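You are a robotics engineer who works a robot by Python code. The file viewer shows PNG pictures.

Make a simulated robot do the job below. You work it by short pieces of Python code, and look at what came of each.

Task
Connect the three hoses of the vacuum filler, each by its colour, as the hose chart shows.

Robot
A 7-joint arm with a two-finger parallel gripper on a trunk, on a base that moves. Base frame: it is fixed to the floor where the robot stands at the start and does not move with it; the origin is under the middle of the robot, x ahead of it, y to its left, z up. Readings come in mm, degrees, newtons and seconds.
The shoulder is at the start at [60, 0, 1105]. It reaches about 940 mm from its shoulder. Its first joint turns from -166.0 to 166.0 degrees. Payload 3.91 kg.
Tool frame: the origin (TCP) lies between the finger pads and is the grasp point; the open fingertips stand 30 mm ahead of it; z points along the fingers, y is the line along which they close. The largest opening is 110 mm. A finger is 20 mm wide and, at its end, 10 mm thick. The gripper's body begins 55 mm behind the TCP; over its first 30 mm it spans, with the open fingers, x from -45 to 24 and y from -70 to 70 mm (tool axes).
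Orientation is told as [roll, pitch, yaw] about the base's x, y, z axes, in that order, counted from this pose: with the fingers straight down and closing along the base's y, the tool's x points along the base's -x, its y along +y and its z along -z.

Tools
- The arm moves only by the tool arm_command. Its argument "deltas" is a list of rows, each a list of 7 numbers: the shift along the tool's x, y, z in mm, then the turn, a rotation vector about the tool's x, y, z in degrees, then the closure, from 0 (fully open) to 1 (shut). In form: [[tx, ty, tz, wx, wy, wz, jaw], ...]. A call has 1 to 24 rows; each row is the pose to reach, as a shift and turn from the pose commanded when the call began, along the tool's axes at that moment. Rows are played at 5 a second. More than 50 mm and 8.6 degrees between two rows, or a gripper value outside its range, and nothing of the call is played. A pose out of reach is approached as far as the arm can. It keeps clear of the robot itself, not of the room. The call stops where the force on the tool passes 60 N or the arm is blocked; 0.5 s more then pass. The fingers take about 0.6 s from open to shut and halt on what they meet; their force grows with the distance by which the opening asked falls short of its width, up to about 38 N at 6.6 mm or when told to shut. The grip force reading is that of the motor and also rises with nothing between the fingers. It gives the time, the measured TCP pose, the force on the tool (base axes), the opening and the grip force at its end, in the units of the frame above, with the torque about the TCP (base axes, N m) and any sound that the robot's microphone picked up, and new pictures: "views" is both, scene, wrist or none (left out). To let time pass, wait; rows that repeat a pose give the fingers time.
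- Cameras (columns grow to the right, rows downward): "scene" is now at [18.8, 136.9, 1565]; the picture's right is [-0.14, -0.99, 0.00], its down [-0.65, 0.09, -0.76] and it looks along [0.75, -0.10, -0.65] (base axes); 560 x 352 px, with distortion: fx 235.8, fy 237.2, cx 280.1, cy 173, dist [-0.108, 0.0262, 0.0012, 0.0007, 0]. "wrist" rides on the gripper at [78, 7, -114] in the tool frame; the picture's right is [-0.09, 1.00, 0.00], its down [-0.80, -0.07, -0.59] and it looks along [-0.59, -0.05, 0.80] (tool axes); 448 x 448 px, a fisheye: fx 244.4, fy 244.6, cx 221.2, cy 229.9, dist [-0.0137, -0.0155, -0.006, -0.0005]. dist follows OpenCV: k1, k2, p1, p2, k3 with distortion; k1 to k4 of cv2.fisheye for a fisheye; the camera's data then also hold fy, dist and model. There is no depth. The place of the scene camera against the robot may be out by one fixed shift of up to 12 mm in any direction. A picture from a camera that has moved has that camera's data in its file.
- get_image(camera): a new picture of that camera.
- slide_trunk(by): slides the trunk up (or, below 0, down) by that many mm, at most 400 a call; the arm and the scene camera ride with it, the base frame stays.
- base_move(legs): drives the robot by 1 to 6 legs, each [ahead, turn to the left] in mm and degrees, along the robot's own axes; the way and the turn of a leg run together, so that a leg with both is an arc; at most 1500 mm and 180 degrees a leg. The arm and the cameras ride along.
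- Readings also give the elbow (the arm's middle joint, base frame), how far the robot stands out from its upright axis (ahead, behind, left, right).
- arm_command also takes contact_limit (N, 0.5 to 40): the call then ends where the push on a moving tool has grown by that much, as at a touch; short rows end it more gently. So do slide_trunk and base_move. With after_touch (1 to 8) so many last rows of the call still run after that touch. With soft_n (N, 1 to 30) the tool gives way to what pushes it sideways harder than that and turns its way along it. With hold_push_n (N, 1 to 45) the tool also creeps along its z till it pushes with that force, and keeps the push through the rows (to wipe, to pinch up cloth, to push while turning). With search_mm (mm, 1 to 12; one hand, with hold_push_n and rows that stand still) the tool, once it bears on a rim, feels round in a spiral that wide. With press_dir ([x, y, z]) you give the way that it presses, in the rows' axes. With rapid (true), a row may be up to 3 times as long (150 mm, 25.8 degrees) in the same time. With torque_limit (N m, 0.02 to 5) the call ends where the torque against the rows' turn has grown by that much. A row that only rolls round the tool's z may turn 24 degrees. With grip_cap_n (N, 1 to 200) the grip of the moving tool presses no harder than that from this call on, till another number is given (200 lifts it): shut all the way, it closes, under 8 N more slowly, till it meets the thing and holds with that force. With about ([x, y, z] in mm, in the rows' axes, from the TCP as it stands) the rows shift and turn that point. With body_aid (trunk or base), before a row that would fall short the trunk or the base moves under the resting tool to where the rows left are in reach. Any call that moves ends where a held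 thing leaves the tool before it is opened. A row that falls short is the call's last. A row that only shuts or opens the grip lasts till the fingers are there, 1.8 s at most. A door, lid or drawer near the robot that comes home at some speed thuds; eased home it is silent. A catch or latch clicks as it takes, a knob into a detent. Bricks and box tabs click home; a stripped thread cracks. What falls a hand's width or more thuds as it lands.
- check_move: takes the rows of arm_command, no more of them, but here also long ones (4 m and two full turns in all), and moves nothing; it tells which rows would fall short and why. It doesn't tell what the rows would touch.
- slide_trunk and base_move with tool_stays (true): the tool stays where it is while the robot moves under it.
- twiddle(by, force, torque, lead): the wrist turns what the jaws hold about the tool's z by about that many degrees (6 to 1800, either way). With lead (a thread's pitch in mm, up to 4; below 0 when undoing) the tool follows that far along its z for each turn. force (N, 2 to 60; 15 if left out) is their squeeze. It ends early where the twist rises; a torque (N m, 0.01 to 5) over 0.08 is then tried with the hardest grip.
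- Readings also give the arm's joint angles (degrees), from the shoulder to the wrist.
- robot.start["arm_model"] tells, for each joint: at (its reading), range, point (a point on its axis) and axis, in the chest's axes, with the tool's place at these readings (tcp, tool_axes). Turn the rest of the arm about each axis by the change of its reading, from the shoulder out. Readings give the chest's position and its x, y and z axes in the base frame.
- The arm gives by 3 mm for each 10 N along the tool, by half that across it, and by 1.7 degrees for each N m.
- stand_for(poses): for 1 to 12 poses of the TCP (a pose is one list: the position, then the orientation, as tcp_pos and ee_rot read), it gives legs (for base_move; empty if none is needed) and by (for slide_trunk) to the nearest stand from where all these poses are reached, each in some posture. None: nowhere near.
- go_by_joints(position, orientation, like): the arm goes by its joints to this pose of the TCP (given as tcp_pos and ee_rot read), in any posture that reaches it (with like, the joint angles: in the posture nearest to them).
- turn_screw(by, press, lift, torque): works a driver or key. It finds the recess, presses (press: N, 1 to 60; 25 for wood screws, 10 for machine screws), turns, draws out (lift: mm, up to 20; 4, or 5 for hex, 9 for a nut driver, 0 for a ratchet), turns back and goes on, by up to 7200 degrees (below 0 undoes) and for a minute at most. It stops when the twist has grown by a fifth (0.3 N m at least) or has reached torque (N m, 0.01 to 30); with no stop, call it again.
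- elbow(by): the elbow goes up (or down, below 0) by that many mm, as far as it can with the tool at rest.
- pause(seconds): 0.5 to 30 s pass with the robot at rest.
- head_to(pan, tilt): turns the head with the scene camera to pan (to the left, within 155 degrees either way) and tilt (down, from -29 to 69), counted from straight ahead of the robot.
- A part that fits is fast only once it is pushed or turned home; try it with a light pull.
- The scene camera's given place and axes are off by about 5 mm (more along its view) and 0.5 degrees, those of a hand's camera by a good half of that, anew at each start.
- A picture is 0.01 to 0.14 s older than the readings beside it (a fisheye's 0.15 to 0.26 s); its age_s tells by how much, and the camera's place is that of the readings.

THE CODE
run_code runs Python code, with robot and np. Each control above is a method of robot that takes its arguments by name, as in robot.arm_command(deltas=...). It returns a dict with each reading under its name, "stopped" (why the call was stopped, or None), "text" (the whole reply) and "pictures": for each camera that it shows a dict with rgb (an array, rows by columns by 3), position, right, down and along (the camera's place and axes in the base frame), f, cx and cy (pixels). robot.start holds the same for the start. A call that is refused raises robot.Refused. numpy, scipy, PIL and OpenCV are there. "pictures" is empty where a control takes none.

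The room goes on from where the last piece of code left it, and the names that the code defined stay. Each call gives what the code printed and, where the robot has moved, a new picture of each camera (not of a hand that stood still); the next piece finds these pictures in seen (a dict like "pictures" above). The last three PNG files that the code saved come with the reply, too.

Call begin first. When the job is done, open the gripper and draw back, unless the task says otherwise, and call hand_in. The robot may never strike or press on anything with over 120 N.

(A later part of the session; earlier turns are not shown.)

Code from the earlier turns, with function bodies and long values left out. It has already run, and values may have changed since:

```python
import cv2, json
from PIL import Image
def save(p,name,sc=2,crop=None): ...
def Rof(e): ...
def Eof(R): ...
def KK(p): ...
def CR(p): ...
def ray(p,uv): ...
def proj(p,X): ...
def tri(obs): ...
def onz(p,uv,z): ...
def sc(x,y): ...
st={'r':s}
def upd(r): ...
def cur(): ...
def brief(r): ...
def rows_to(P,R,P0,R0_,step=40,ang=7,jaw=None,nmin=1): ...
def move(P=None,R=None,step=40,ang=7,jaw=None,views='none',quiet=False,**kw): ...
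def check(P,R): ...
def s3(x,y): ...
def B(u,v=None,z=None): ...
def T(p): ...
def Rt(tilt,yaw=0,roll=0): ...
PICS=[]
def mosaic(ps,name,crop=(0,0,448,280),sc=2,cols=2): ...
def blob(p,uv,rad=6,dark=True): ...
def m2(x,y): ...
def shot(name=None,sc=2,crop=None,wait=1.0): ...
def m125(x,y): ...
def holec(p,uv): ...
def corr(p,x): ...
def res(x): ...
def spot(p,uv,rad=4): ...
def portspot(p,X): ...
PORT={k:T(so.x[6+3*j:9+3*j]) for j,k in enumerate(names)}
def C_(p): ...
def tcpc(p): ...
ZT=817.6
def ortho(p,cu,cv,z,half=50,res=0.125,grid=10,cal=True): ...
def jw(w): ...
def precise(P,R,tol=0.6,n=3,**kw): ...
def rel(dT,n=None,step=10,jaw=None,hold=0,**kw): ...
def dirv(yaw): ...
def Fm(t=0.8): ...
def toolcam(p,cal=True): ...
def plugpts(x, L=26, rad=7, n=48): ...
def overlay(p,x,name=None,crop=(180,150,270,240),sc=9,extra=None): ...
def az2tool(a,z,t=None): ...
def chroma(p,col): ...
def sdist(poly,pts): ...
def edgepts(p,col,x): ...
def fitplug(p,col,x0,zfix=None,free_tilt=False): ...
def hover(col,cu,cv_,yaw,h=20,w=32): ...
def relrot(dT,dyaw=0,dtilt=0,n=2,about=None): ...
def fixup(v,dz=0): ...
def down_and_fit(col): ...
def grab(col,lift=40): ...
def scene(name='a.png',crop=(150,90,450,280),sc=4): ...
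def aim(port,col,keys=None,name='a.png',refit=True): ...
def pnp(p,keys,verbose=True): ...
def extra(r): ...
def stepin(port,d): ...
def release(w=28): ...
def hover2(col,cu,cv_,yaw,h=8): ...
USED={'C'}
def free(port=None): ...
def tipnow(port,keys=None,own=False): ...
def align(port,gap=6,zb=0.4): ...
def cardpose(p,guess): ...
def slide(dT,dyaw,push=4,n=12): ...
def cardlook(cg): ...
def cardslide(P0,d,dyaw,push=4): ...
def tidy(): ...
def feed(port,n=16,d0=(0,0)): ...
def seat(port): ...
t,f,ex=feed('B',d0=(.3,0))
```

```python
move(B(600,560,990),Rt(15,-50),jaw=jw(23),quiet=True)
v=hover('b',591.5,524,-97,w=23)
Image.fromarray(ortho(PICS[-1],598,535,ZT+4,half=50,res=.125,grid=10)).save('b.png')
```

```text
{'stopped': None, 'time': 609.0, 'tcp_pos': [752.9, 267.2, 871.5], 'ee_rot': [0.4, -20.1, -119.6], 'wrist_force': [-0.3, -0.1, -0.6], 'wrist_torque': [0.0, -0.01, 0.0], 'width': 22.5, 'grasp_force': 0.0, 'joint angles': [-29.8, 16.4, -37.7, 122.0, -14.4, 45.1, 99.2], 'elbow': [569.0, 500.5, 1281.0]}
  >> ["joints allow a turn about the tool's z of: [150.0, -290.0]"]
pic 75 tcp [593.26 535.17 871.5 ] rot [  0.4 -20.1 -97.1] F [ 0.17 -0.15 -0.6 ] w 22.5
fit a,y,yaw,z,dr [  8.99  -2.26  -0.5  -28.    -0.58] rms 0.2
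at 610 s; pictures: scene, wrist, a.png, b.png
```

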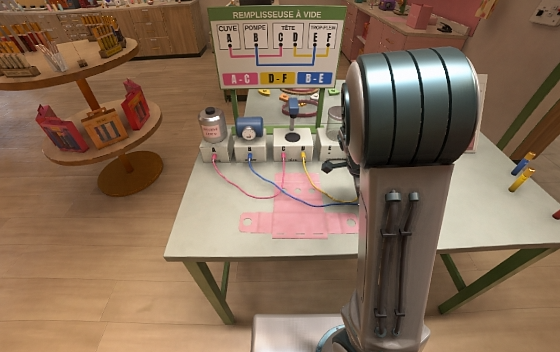

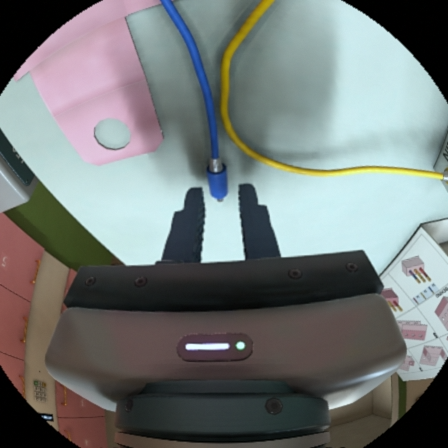

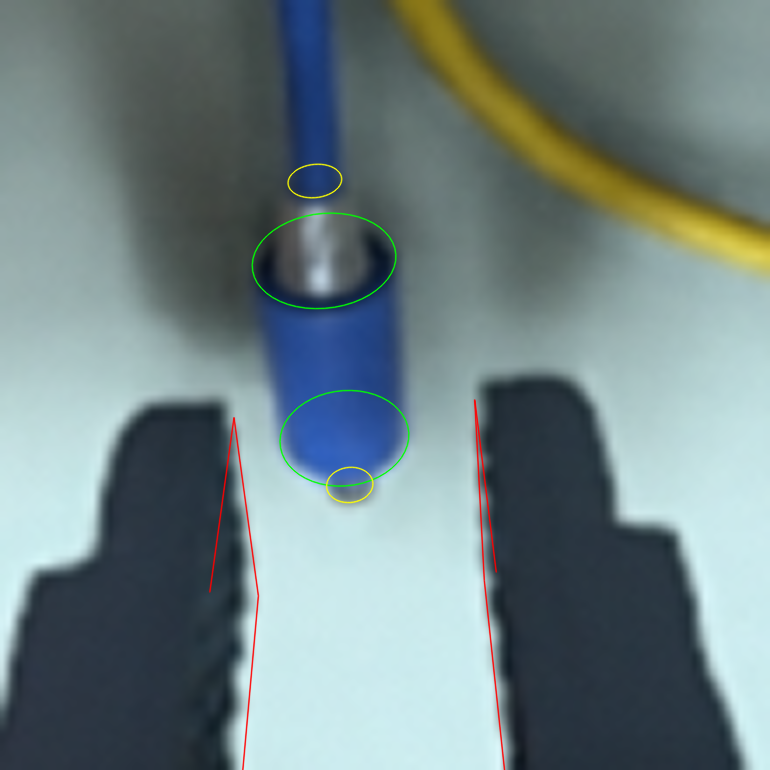

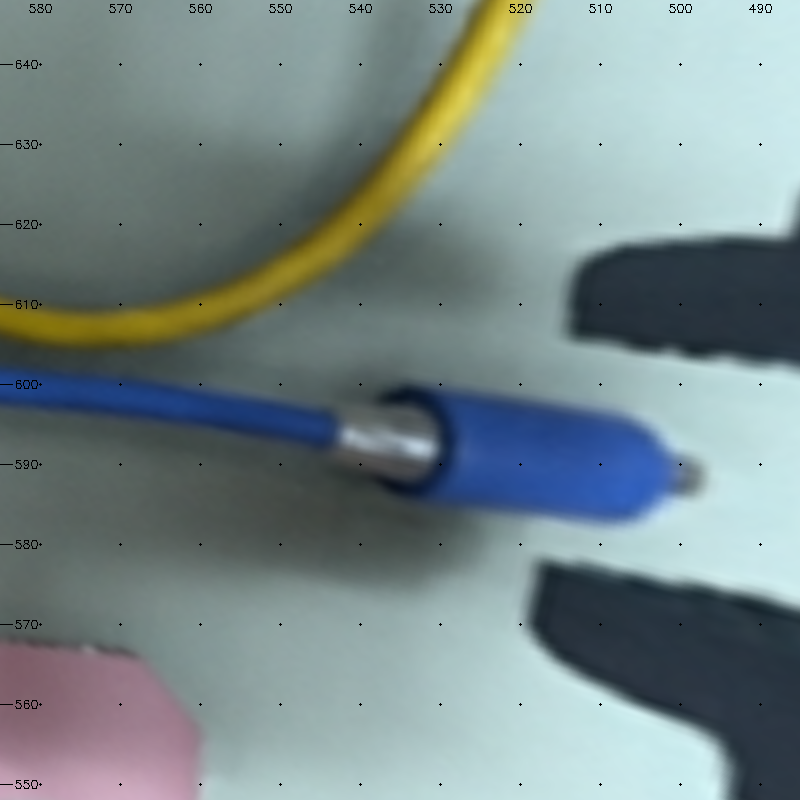

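```python
Image.fromarray(down_and_fit('b')).save('a.png')
grab('b',lift=60)
```

```text
stopped in row 12: the force on the tool changed by as much as was asked; the commanded pose now lies on the row's line, as far along as the tool got [593.96 537.4  851.8 ]
touch [0.04 2.51 2.  ] [592.2  537.98 851.6 ]
pic 76 tcp [592.91 536.   851.8 ] rot [  0.3 -20.1 -97.7] F [-1.28  0.23  0.7 ] w 22.5
fit a,y,yaw,z,dr [  9.08  -0.16   0.39 -28.    -0.74] rms 0.25
pic 77 tcp [590.95 537.35 853.4 ] rot [  0.3 -20.1 -97.7] F [-0.31 -0.56  0.6 ] w 22.5
fit a,y,yaw,z,dr [ 11.18  -0.15   0.48 -28.    -0.8 ] rms 0.17
pic 78 tcp [591.   537.48 853.4 ] rot [  0.4 -20.1 -97.4] F [-0.43  0.25  0.8 ] w 13.0
fit a,y,yaw,z,dr [ 11.06  -0.24   0.28 -28.    -0.87] rms 0.19
{'stopped': None, 'time': 625.7, 'tcp_pos': [753.1, 271.0, 910.5], 'ee_rot': [0.4, -20.1, -119.9], 'wrist_force': [0.6, -0.5, 0.1], 'wrist_torque': [0.0, 0.01, -0.03], 'width': 12.9, 'grasp_force': 38.0, 'joint angles': [-31.8, 11.6, -38.4, 119.6, -16.5, 52.0, 100.1], 'elbow': [540.7, 501.6, 1290.7]}
  >> ["joints allow a turn about the tool's z of: [150.0, -280.0]"]
pic 79 tcp [591.7  538.42 910.4 ] rot [  0.4 -20.1 -97.4] F [ 0.41  0.06 -0.1 ] w 12.9
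fit a,y,yaw,z,dr [ 11.02  -0.27  -0.3  -28.    -0.77] rms 0.18
(np.float64(853.320354827354), np.float64(853.4))
at 627 s; pictures: scene, wrist, a.png, b.png
```

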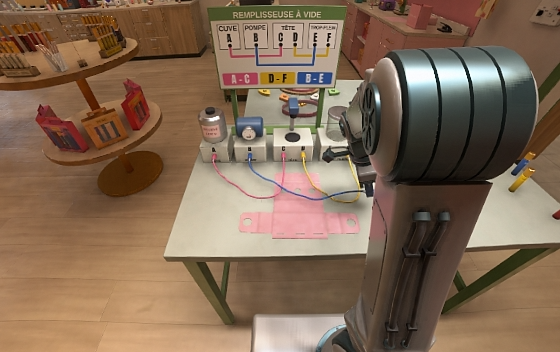

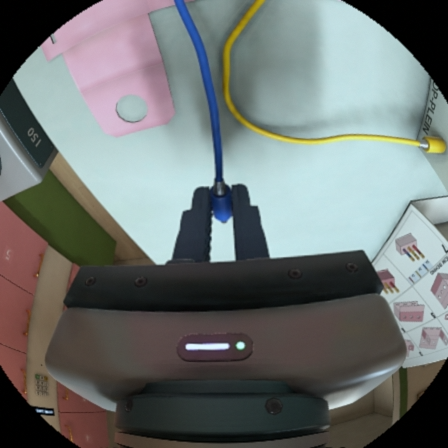

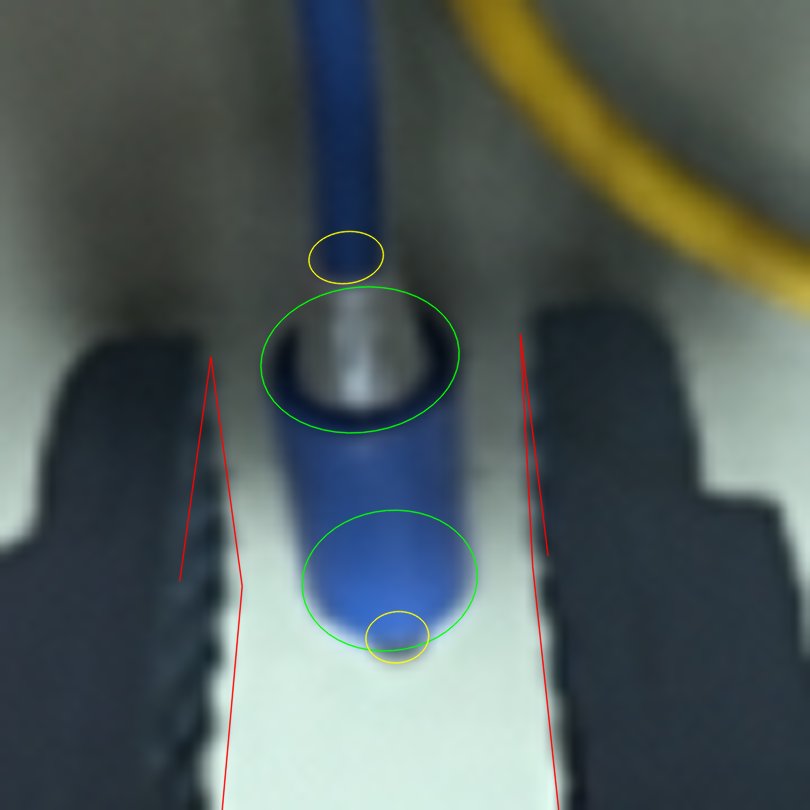

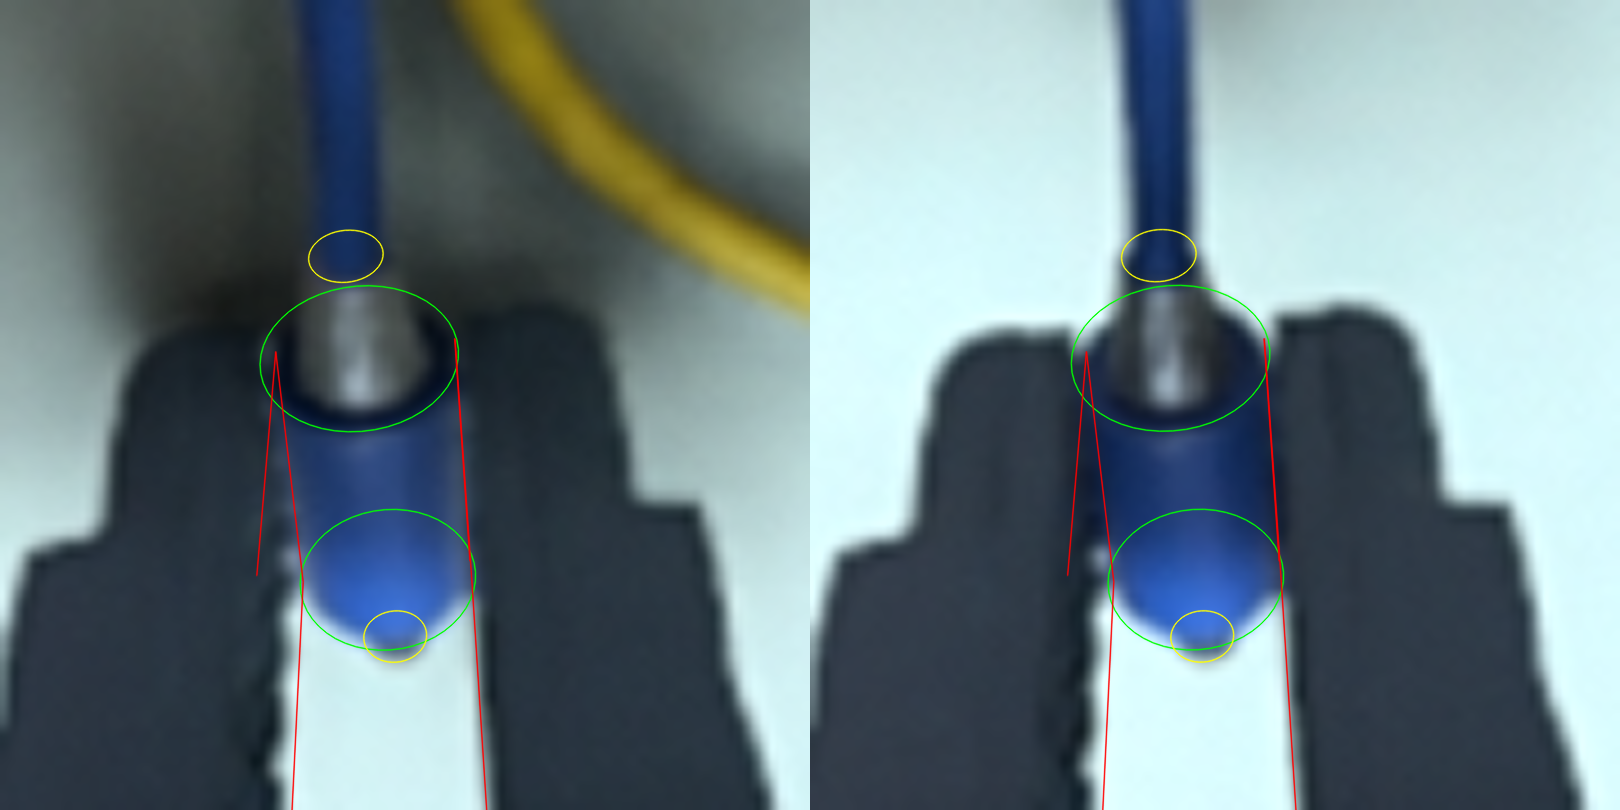

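```python
tidy()
move(B(620,560,970),Rt(20,-75),step=8,ang=3,quiet=True)
move(B(680,590,985),Rt(20,-35),step=8,ang=3,quiet=True)
move(B(735,605,955),Rt(20,0),step=8,ang=3,quiet=True)
precise(B(752,605,885.5),Rt(20,0),tol=1.5,n=1,step=6);brief(st['r'])
align('E',zb=0.5);scene('c.png',crop=(200,110,460,280),sc=4)
```

```text
{'stopped': None, 'time': 639.2, 'tcp_pos': [927.8, 271.2, 884.7], 'ee_rot': [0.0, -20.0, -22.6], 'wrist_force': [0.1, 0.4, 0.1], 'wrist_torque': [-0.02, 0.03, -0.01], 'width': 12.9, 'grasp_force': 37.5, 'joint angles': [-9.6, 22.9, -15.0, 105.7, 13.7, 32.8, -14.9], 'elbow': [607.7, 456.2, 1263.1]}
  >> ["joints allow a turn about the tool's z of: [230.0, -220.0]"]
pnp [('E', [-0.0, -0.0])] [-0.94 -0.11  0.01  0.01 -0.12 -0.  ]
  tip-port [-11.91   0.23   1.06]
pnp [('E', [0.0, 0.0])] [ 0.44  0.44 -0.   -0.06  0.06  0.  ]
  tip-port [-6.49 -0.62  0.34]
pnp [('E', [-0.0, 0.0])] [-0.31  0.27  0.01 -0.04 -0.04 -0.  ]
  tip-port [-6.39  0.51  0.23]
pnp [('E', [-0.0, -0.0])] [-0.36 -0.5  -0.01  0.07 -0.05 -0.  ]
  tip-port [-6.65  0.75  1.38]
pnp [('E', [0.0, 0.0])] [ 0.37  0.97  0.01 -0.12  0.05  0.  ]
  tip-port [-5.18 -0.39 -0.29]
pnp [('E', [-0.0, -0.0])] [-0.31 -0.5  -0.01  0.06 -0.04 -0.  ]
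  tip-port [-5.36 -0.19  0.37]
at 648 s; pictures: scene, wrist, a.png, c.png
```

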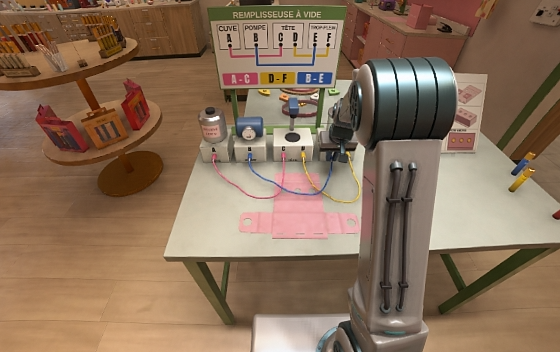

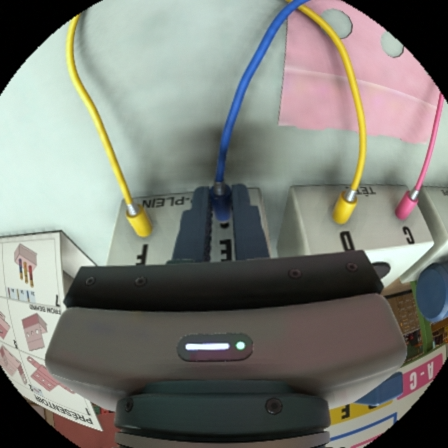

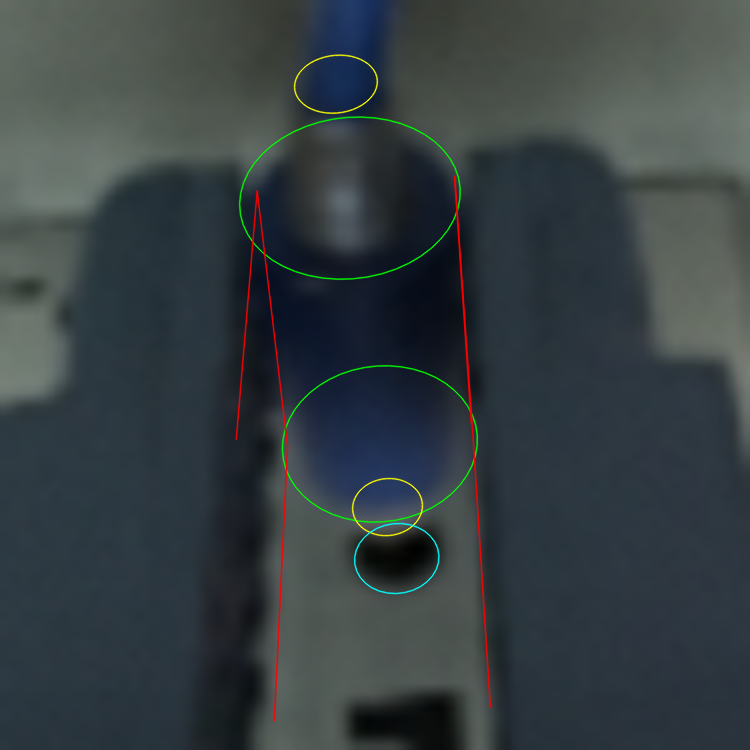

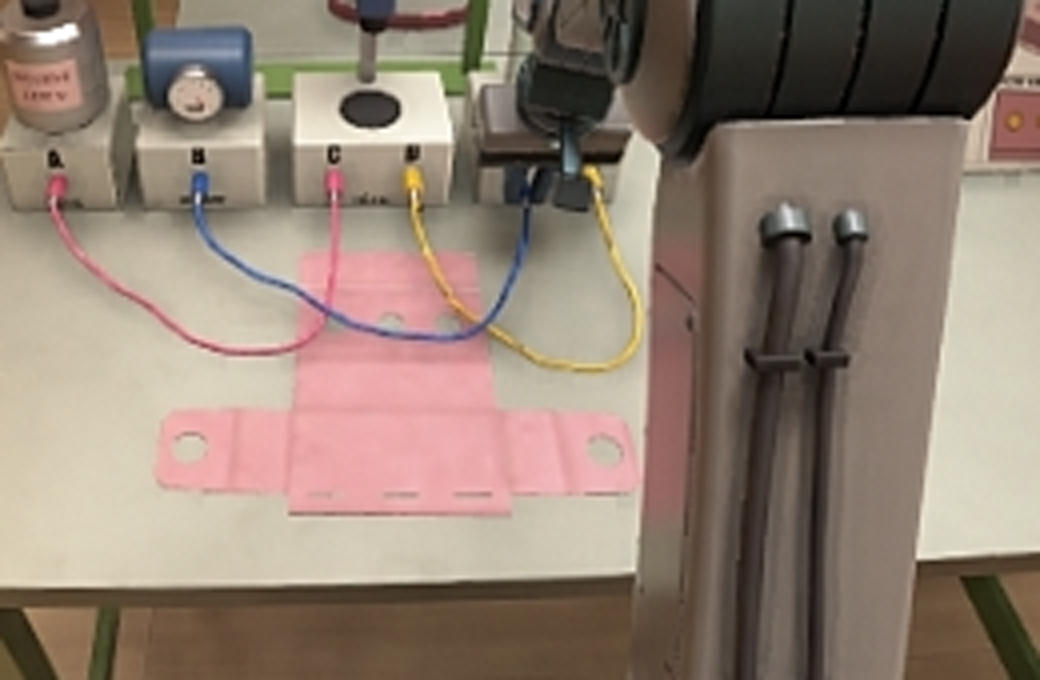

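```python
t,f,ex=feed('E',d0=(.2,0))
if any('snap' in e for e in ex) and seat('E'):
    release();USED.add('E')
    p=shot('a.png',3,(0,60,448,270))
```

```text
tip-port [-4.12  0.56  0.98] F [-0.32 -0.02 -0.7 ] M [ 0.02 -0.02  0.  ] w 12.9 []
tip-port [-1.54 -0.52 -0.06] F [ 0.69 -0.36 -0.2 ] M [-0.03 -0.01 -0.03] w 12.9 []
tip-port [-1.14 -0.28 -0.15] F [ 0.11  0.26 -0.3 ] M [-0.03 -0.    0.  ] w 12.9 []
tip-port [-0.6  -0.35 -0.49] F [-0.38  0.39 -0.5 ] M [ 0.04 -0.03  0.01] w 12.9 []
tip-port [1.39 0.74 0.06] F [-0.28 -0.11  1.3 ] M [-0.05 -0.03  0.  ] w 12.9 []
tip-port [ 3.51 -0.11  0.73] F [-0.09 -0.04  0.4 ] M [ 0.03 -0.01  0.01] w 12.9 []
tip-port [ 5.51  1.04 -0.02] F [-0.1  0.5 -0.3] M [ 0.   -0.01  0.  ] w 12.9 []
tip-port [ 6.66 -0.3   0.46] F [-0.54 -0.01  0.6 ] M [ 0.   -0.01 -0.01] w 12.9 []
tip-port [7.17 0.94 0.76] F [-0.5 -0.1  0.6] M [ 0.02 -0.02 -0.03] w 12.9 []
tip-port [8.93 0.65 1.31] F [-4.22 -0.01  0.6 ] M [ 0.01  0.02 -0.01] w 12.9 ['heard: snap']
tip-port [8.96 0.6  1.26] F [-5.58 -0.9   0.3 ] M [ 0.02 -0.01  0.02] w 12.9 []
tip-port [8.29 0.7  1.38] F [-7.97  0.16  0.1 ] M [ 0.02 -0.04  0.01] w 12.9 []
pull
tip-port [8.29 0.64 1.41] F [-6.28  0.54  0.3 ] M [-0.01 -0.04  0.  ] w 12.9 []
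tip-port [8.27 0.68 1.36] F [-3.36 -1.29  1.2 ] M [-0.02 -0.04  0.02] w 12.9 []
tip-port [7.64 0.01 1.38] F [ 0.25 -0.87 -1.1 ] M [ 0.02 -0.04  0.  ] w 12.9 []
tip-port [7.65 0.05 0.7 ] F [ 3.62 -0.12  0.6 ] M [-0.   -0.07  0.02] w 12.9 []
tip-port [8.01 0.05 0.61] F [-3.12 -0.32  0.  ] M [-0.02 -0.05  0.02] w 12.9 []
holds True
[] 28.1
[]
[]
pic 80 tcp [744.12 605.78 942.9 ] rot [  0.  -19.9   0. ] F [-0.59 -0.14  0.1 ] w 28.1
at 673 s; pictures: scene, wrist, a.png
```

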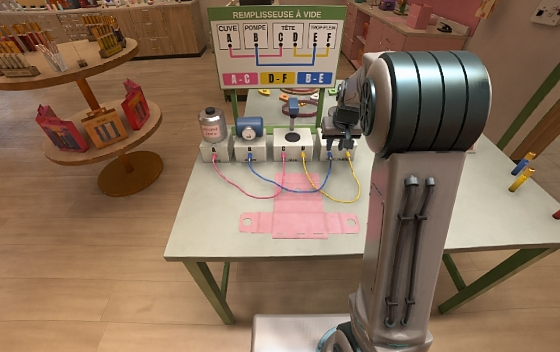

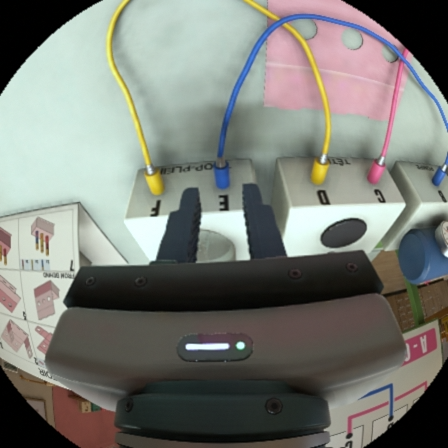

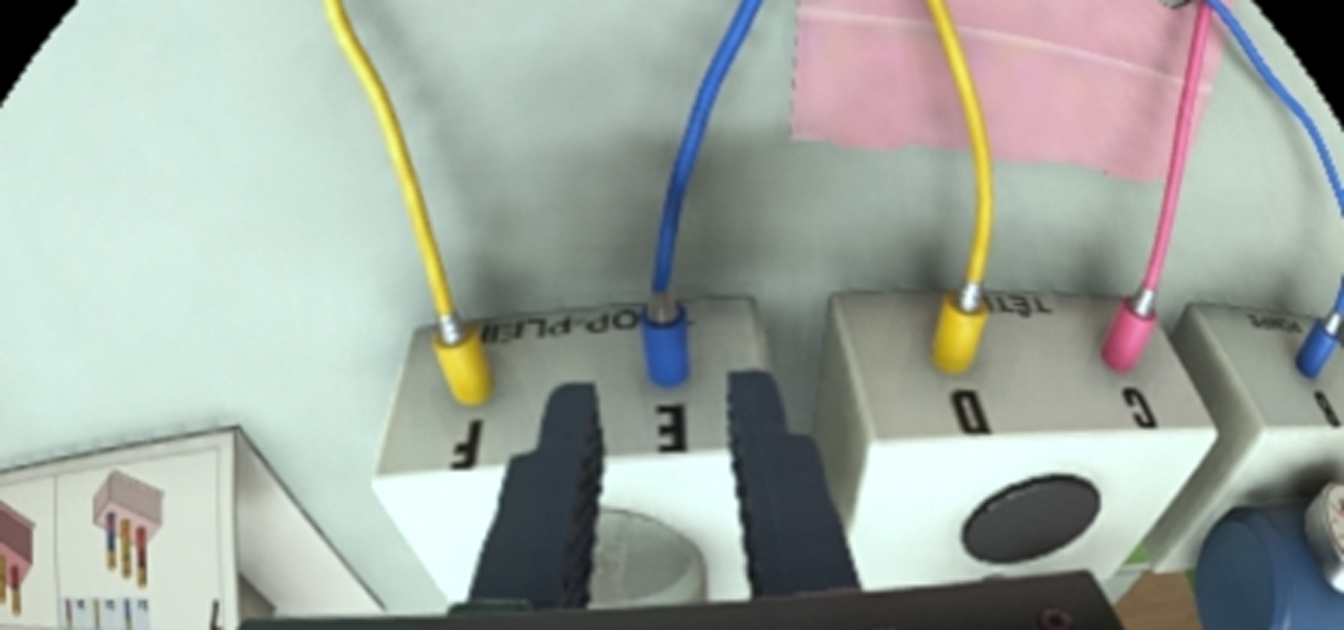

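```python
Q=[]
for v_ in (573,733,945):
    move(B(745,v_,950),Rt(10,0),jaw=0.0,quiet=True,step=25);Q.append(shot())
tiles=[]
for k,p in zip('ABCDEF',[Q[2],Q[2],Q[1],Q[1],Q[0],Q[0]]):
    t=ortho(p,780,PORT[k][1],857.1,half=32,res=.16,grid=10);cv2.putText(t,k,(350,390),0,1.2,(255,0,0),2);tiles.append(t)
Image.fromarray(np.vstack([np.hstack(tiles[:3]),np.hstack(tiles[3:])])).save('a.png')
move(B(620,740,1040),Rt(8,0),quiet=True);p=shot()
fc,th,cg=cardpose(p,{k:PORT[k][:2] for k in ['h2','h4','h5']})
move(B(520,480,1100),Rt(5,0));r=upd(robot.pause(seconds=5));print(extra(r))
S=scene('b.png',crop=(160,0,560,280),sc=4)
```

```text
pic 81 tcp [743.81 572.31 949.1 ] rot [  0.2 -10.   -0.1] F [ 0.58 -0.62  0.1 ] w 110.0
pic 82 tcp [745.41 733.6  949.8 ] rot [-0.3 -9.9  0. ] F [0.82 0.12 0.9 ] w 110.0
pic 83 tcp [745.15 944.56 951.3 ] rot [ 0.1 -9.9  0.4] F [-0.16 -0.39 -0.3 ] w 110.0
pic 84 tcp [ 617.85  740.51 1037.  ] rot [-0.1 -8.3 -0.4] F [-0.28  0.42  1.  ] w 110.0
{'h2': [654.7, 732.3], 'h4': [531.9, 583.0], 'h5': [543.0, 879.1]} turn back 0.9 resid 3.1 centre shift back [ 2.11 -0.59]
{'stopped': None, 'time': 687.3, 'tcp_pos': [664.9, 247.4, 1101.6], 'ee_rot': [0.3, -4.9, -22.5], 'wrist_force': [-0.5, 0.3, 0.8], 'wrist_torque': [0.02, 0.01, -0.04], 'width': 110.0, 'grasp_force': 0.0, 'joint angles': [-21.7, -11.2, -40.4, 104.5, -5.4, 79.6, -19.1], 'elbow': [390.4, 490.2, 1303.7]}
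  >> ["joints allow a turn about the tool's z of: [200.0, -210.0]"]
[]
at 692 s; pictures: scene, wrist, a.png, b.png
```

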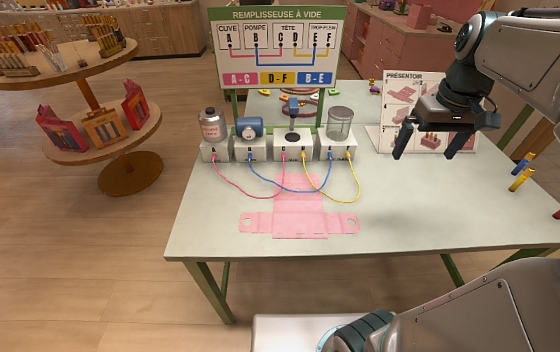

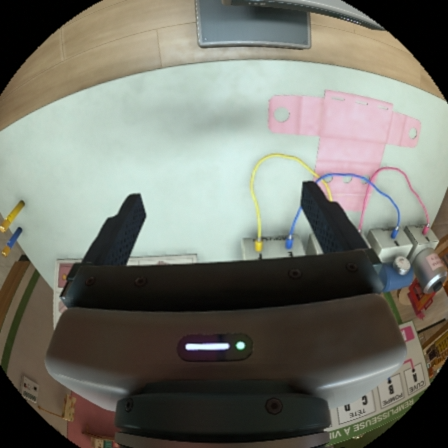

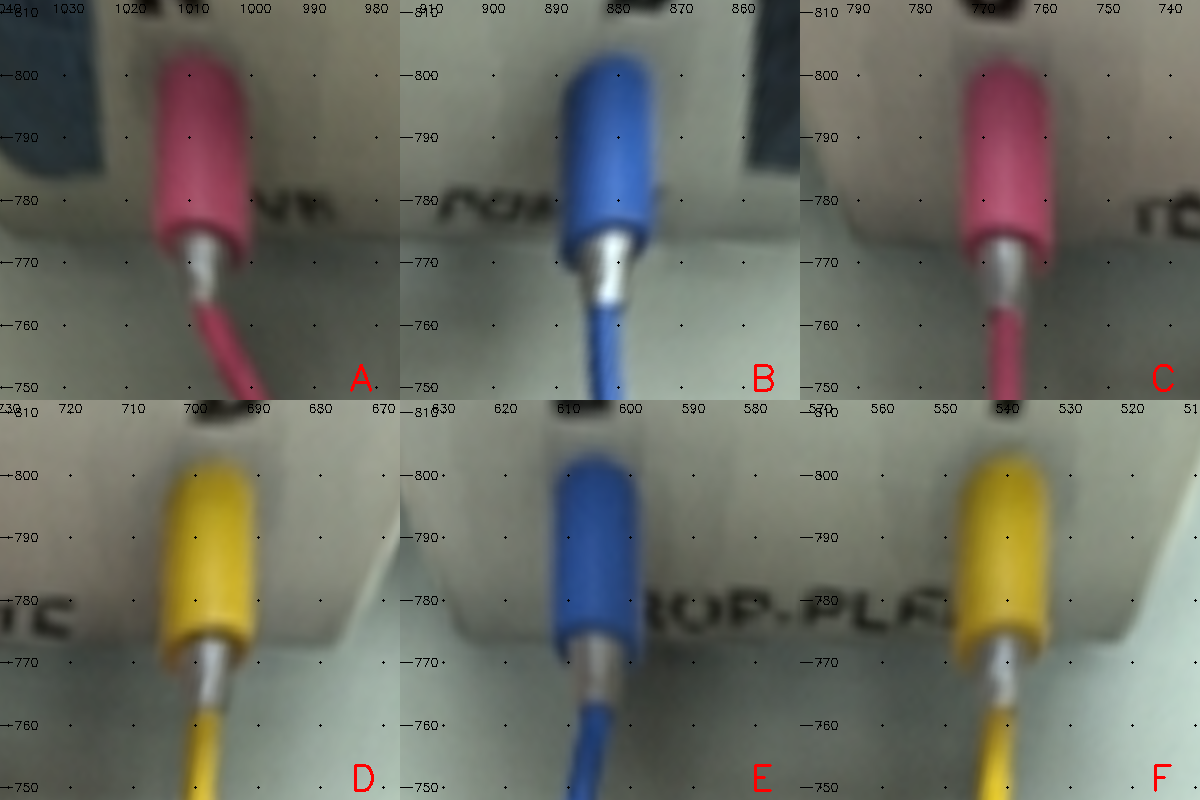

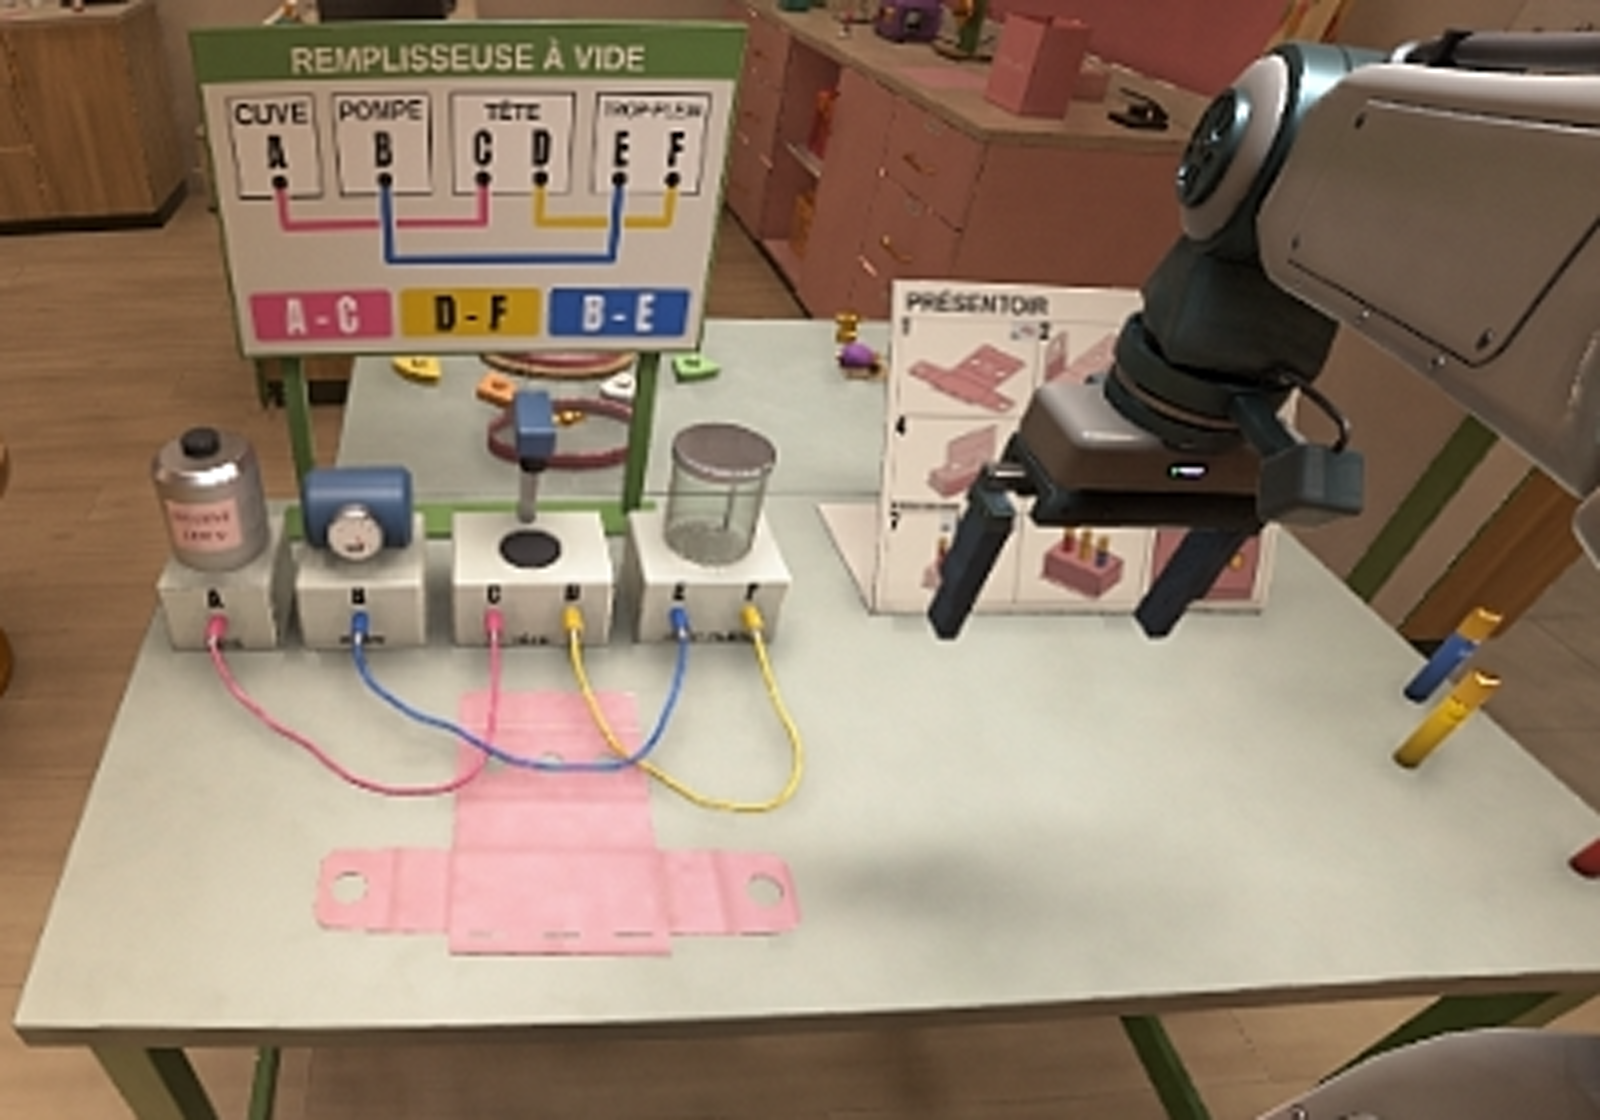

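Request:
hand_in()

```text
Handed in.
```

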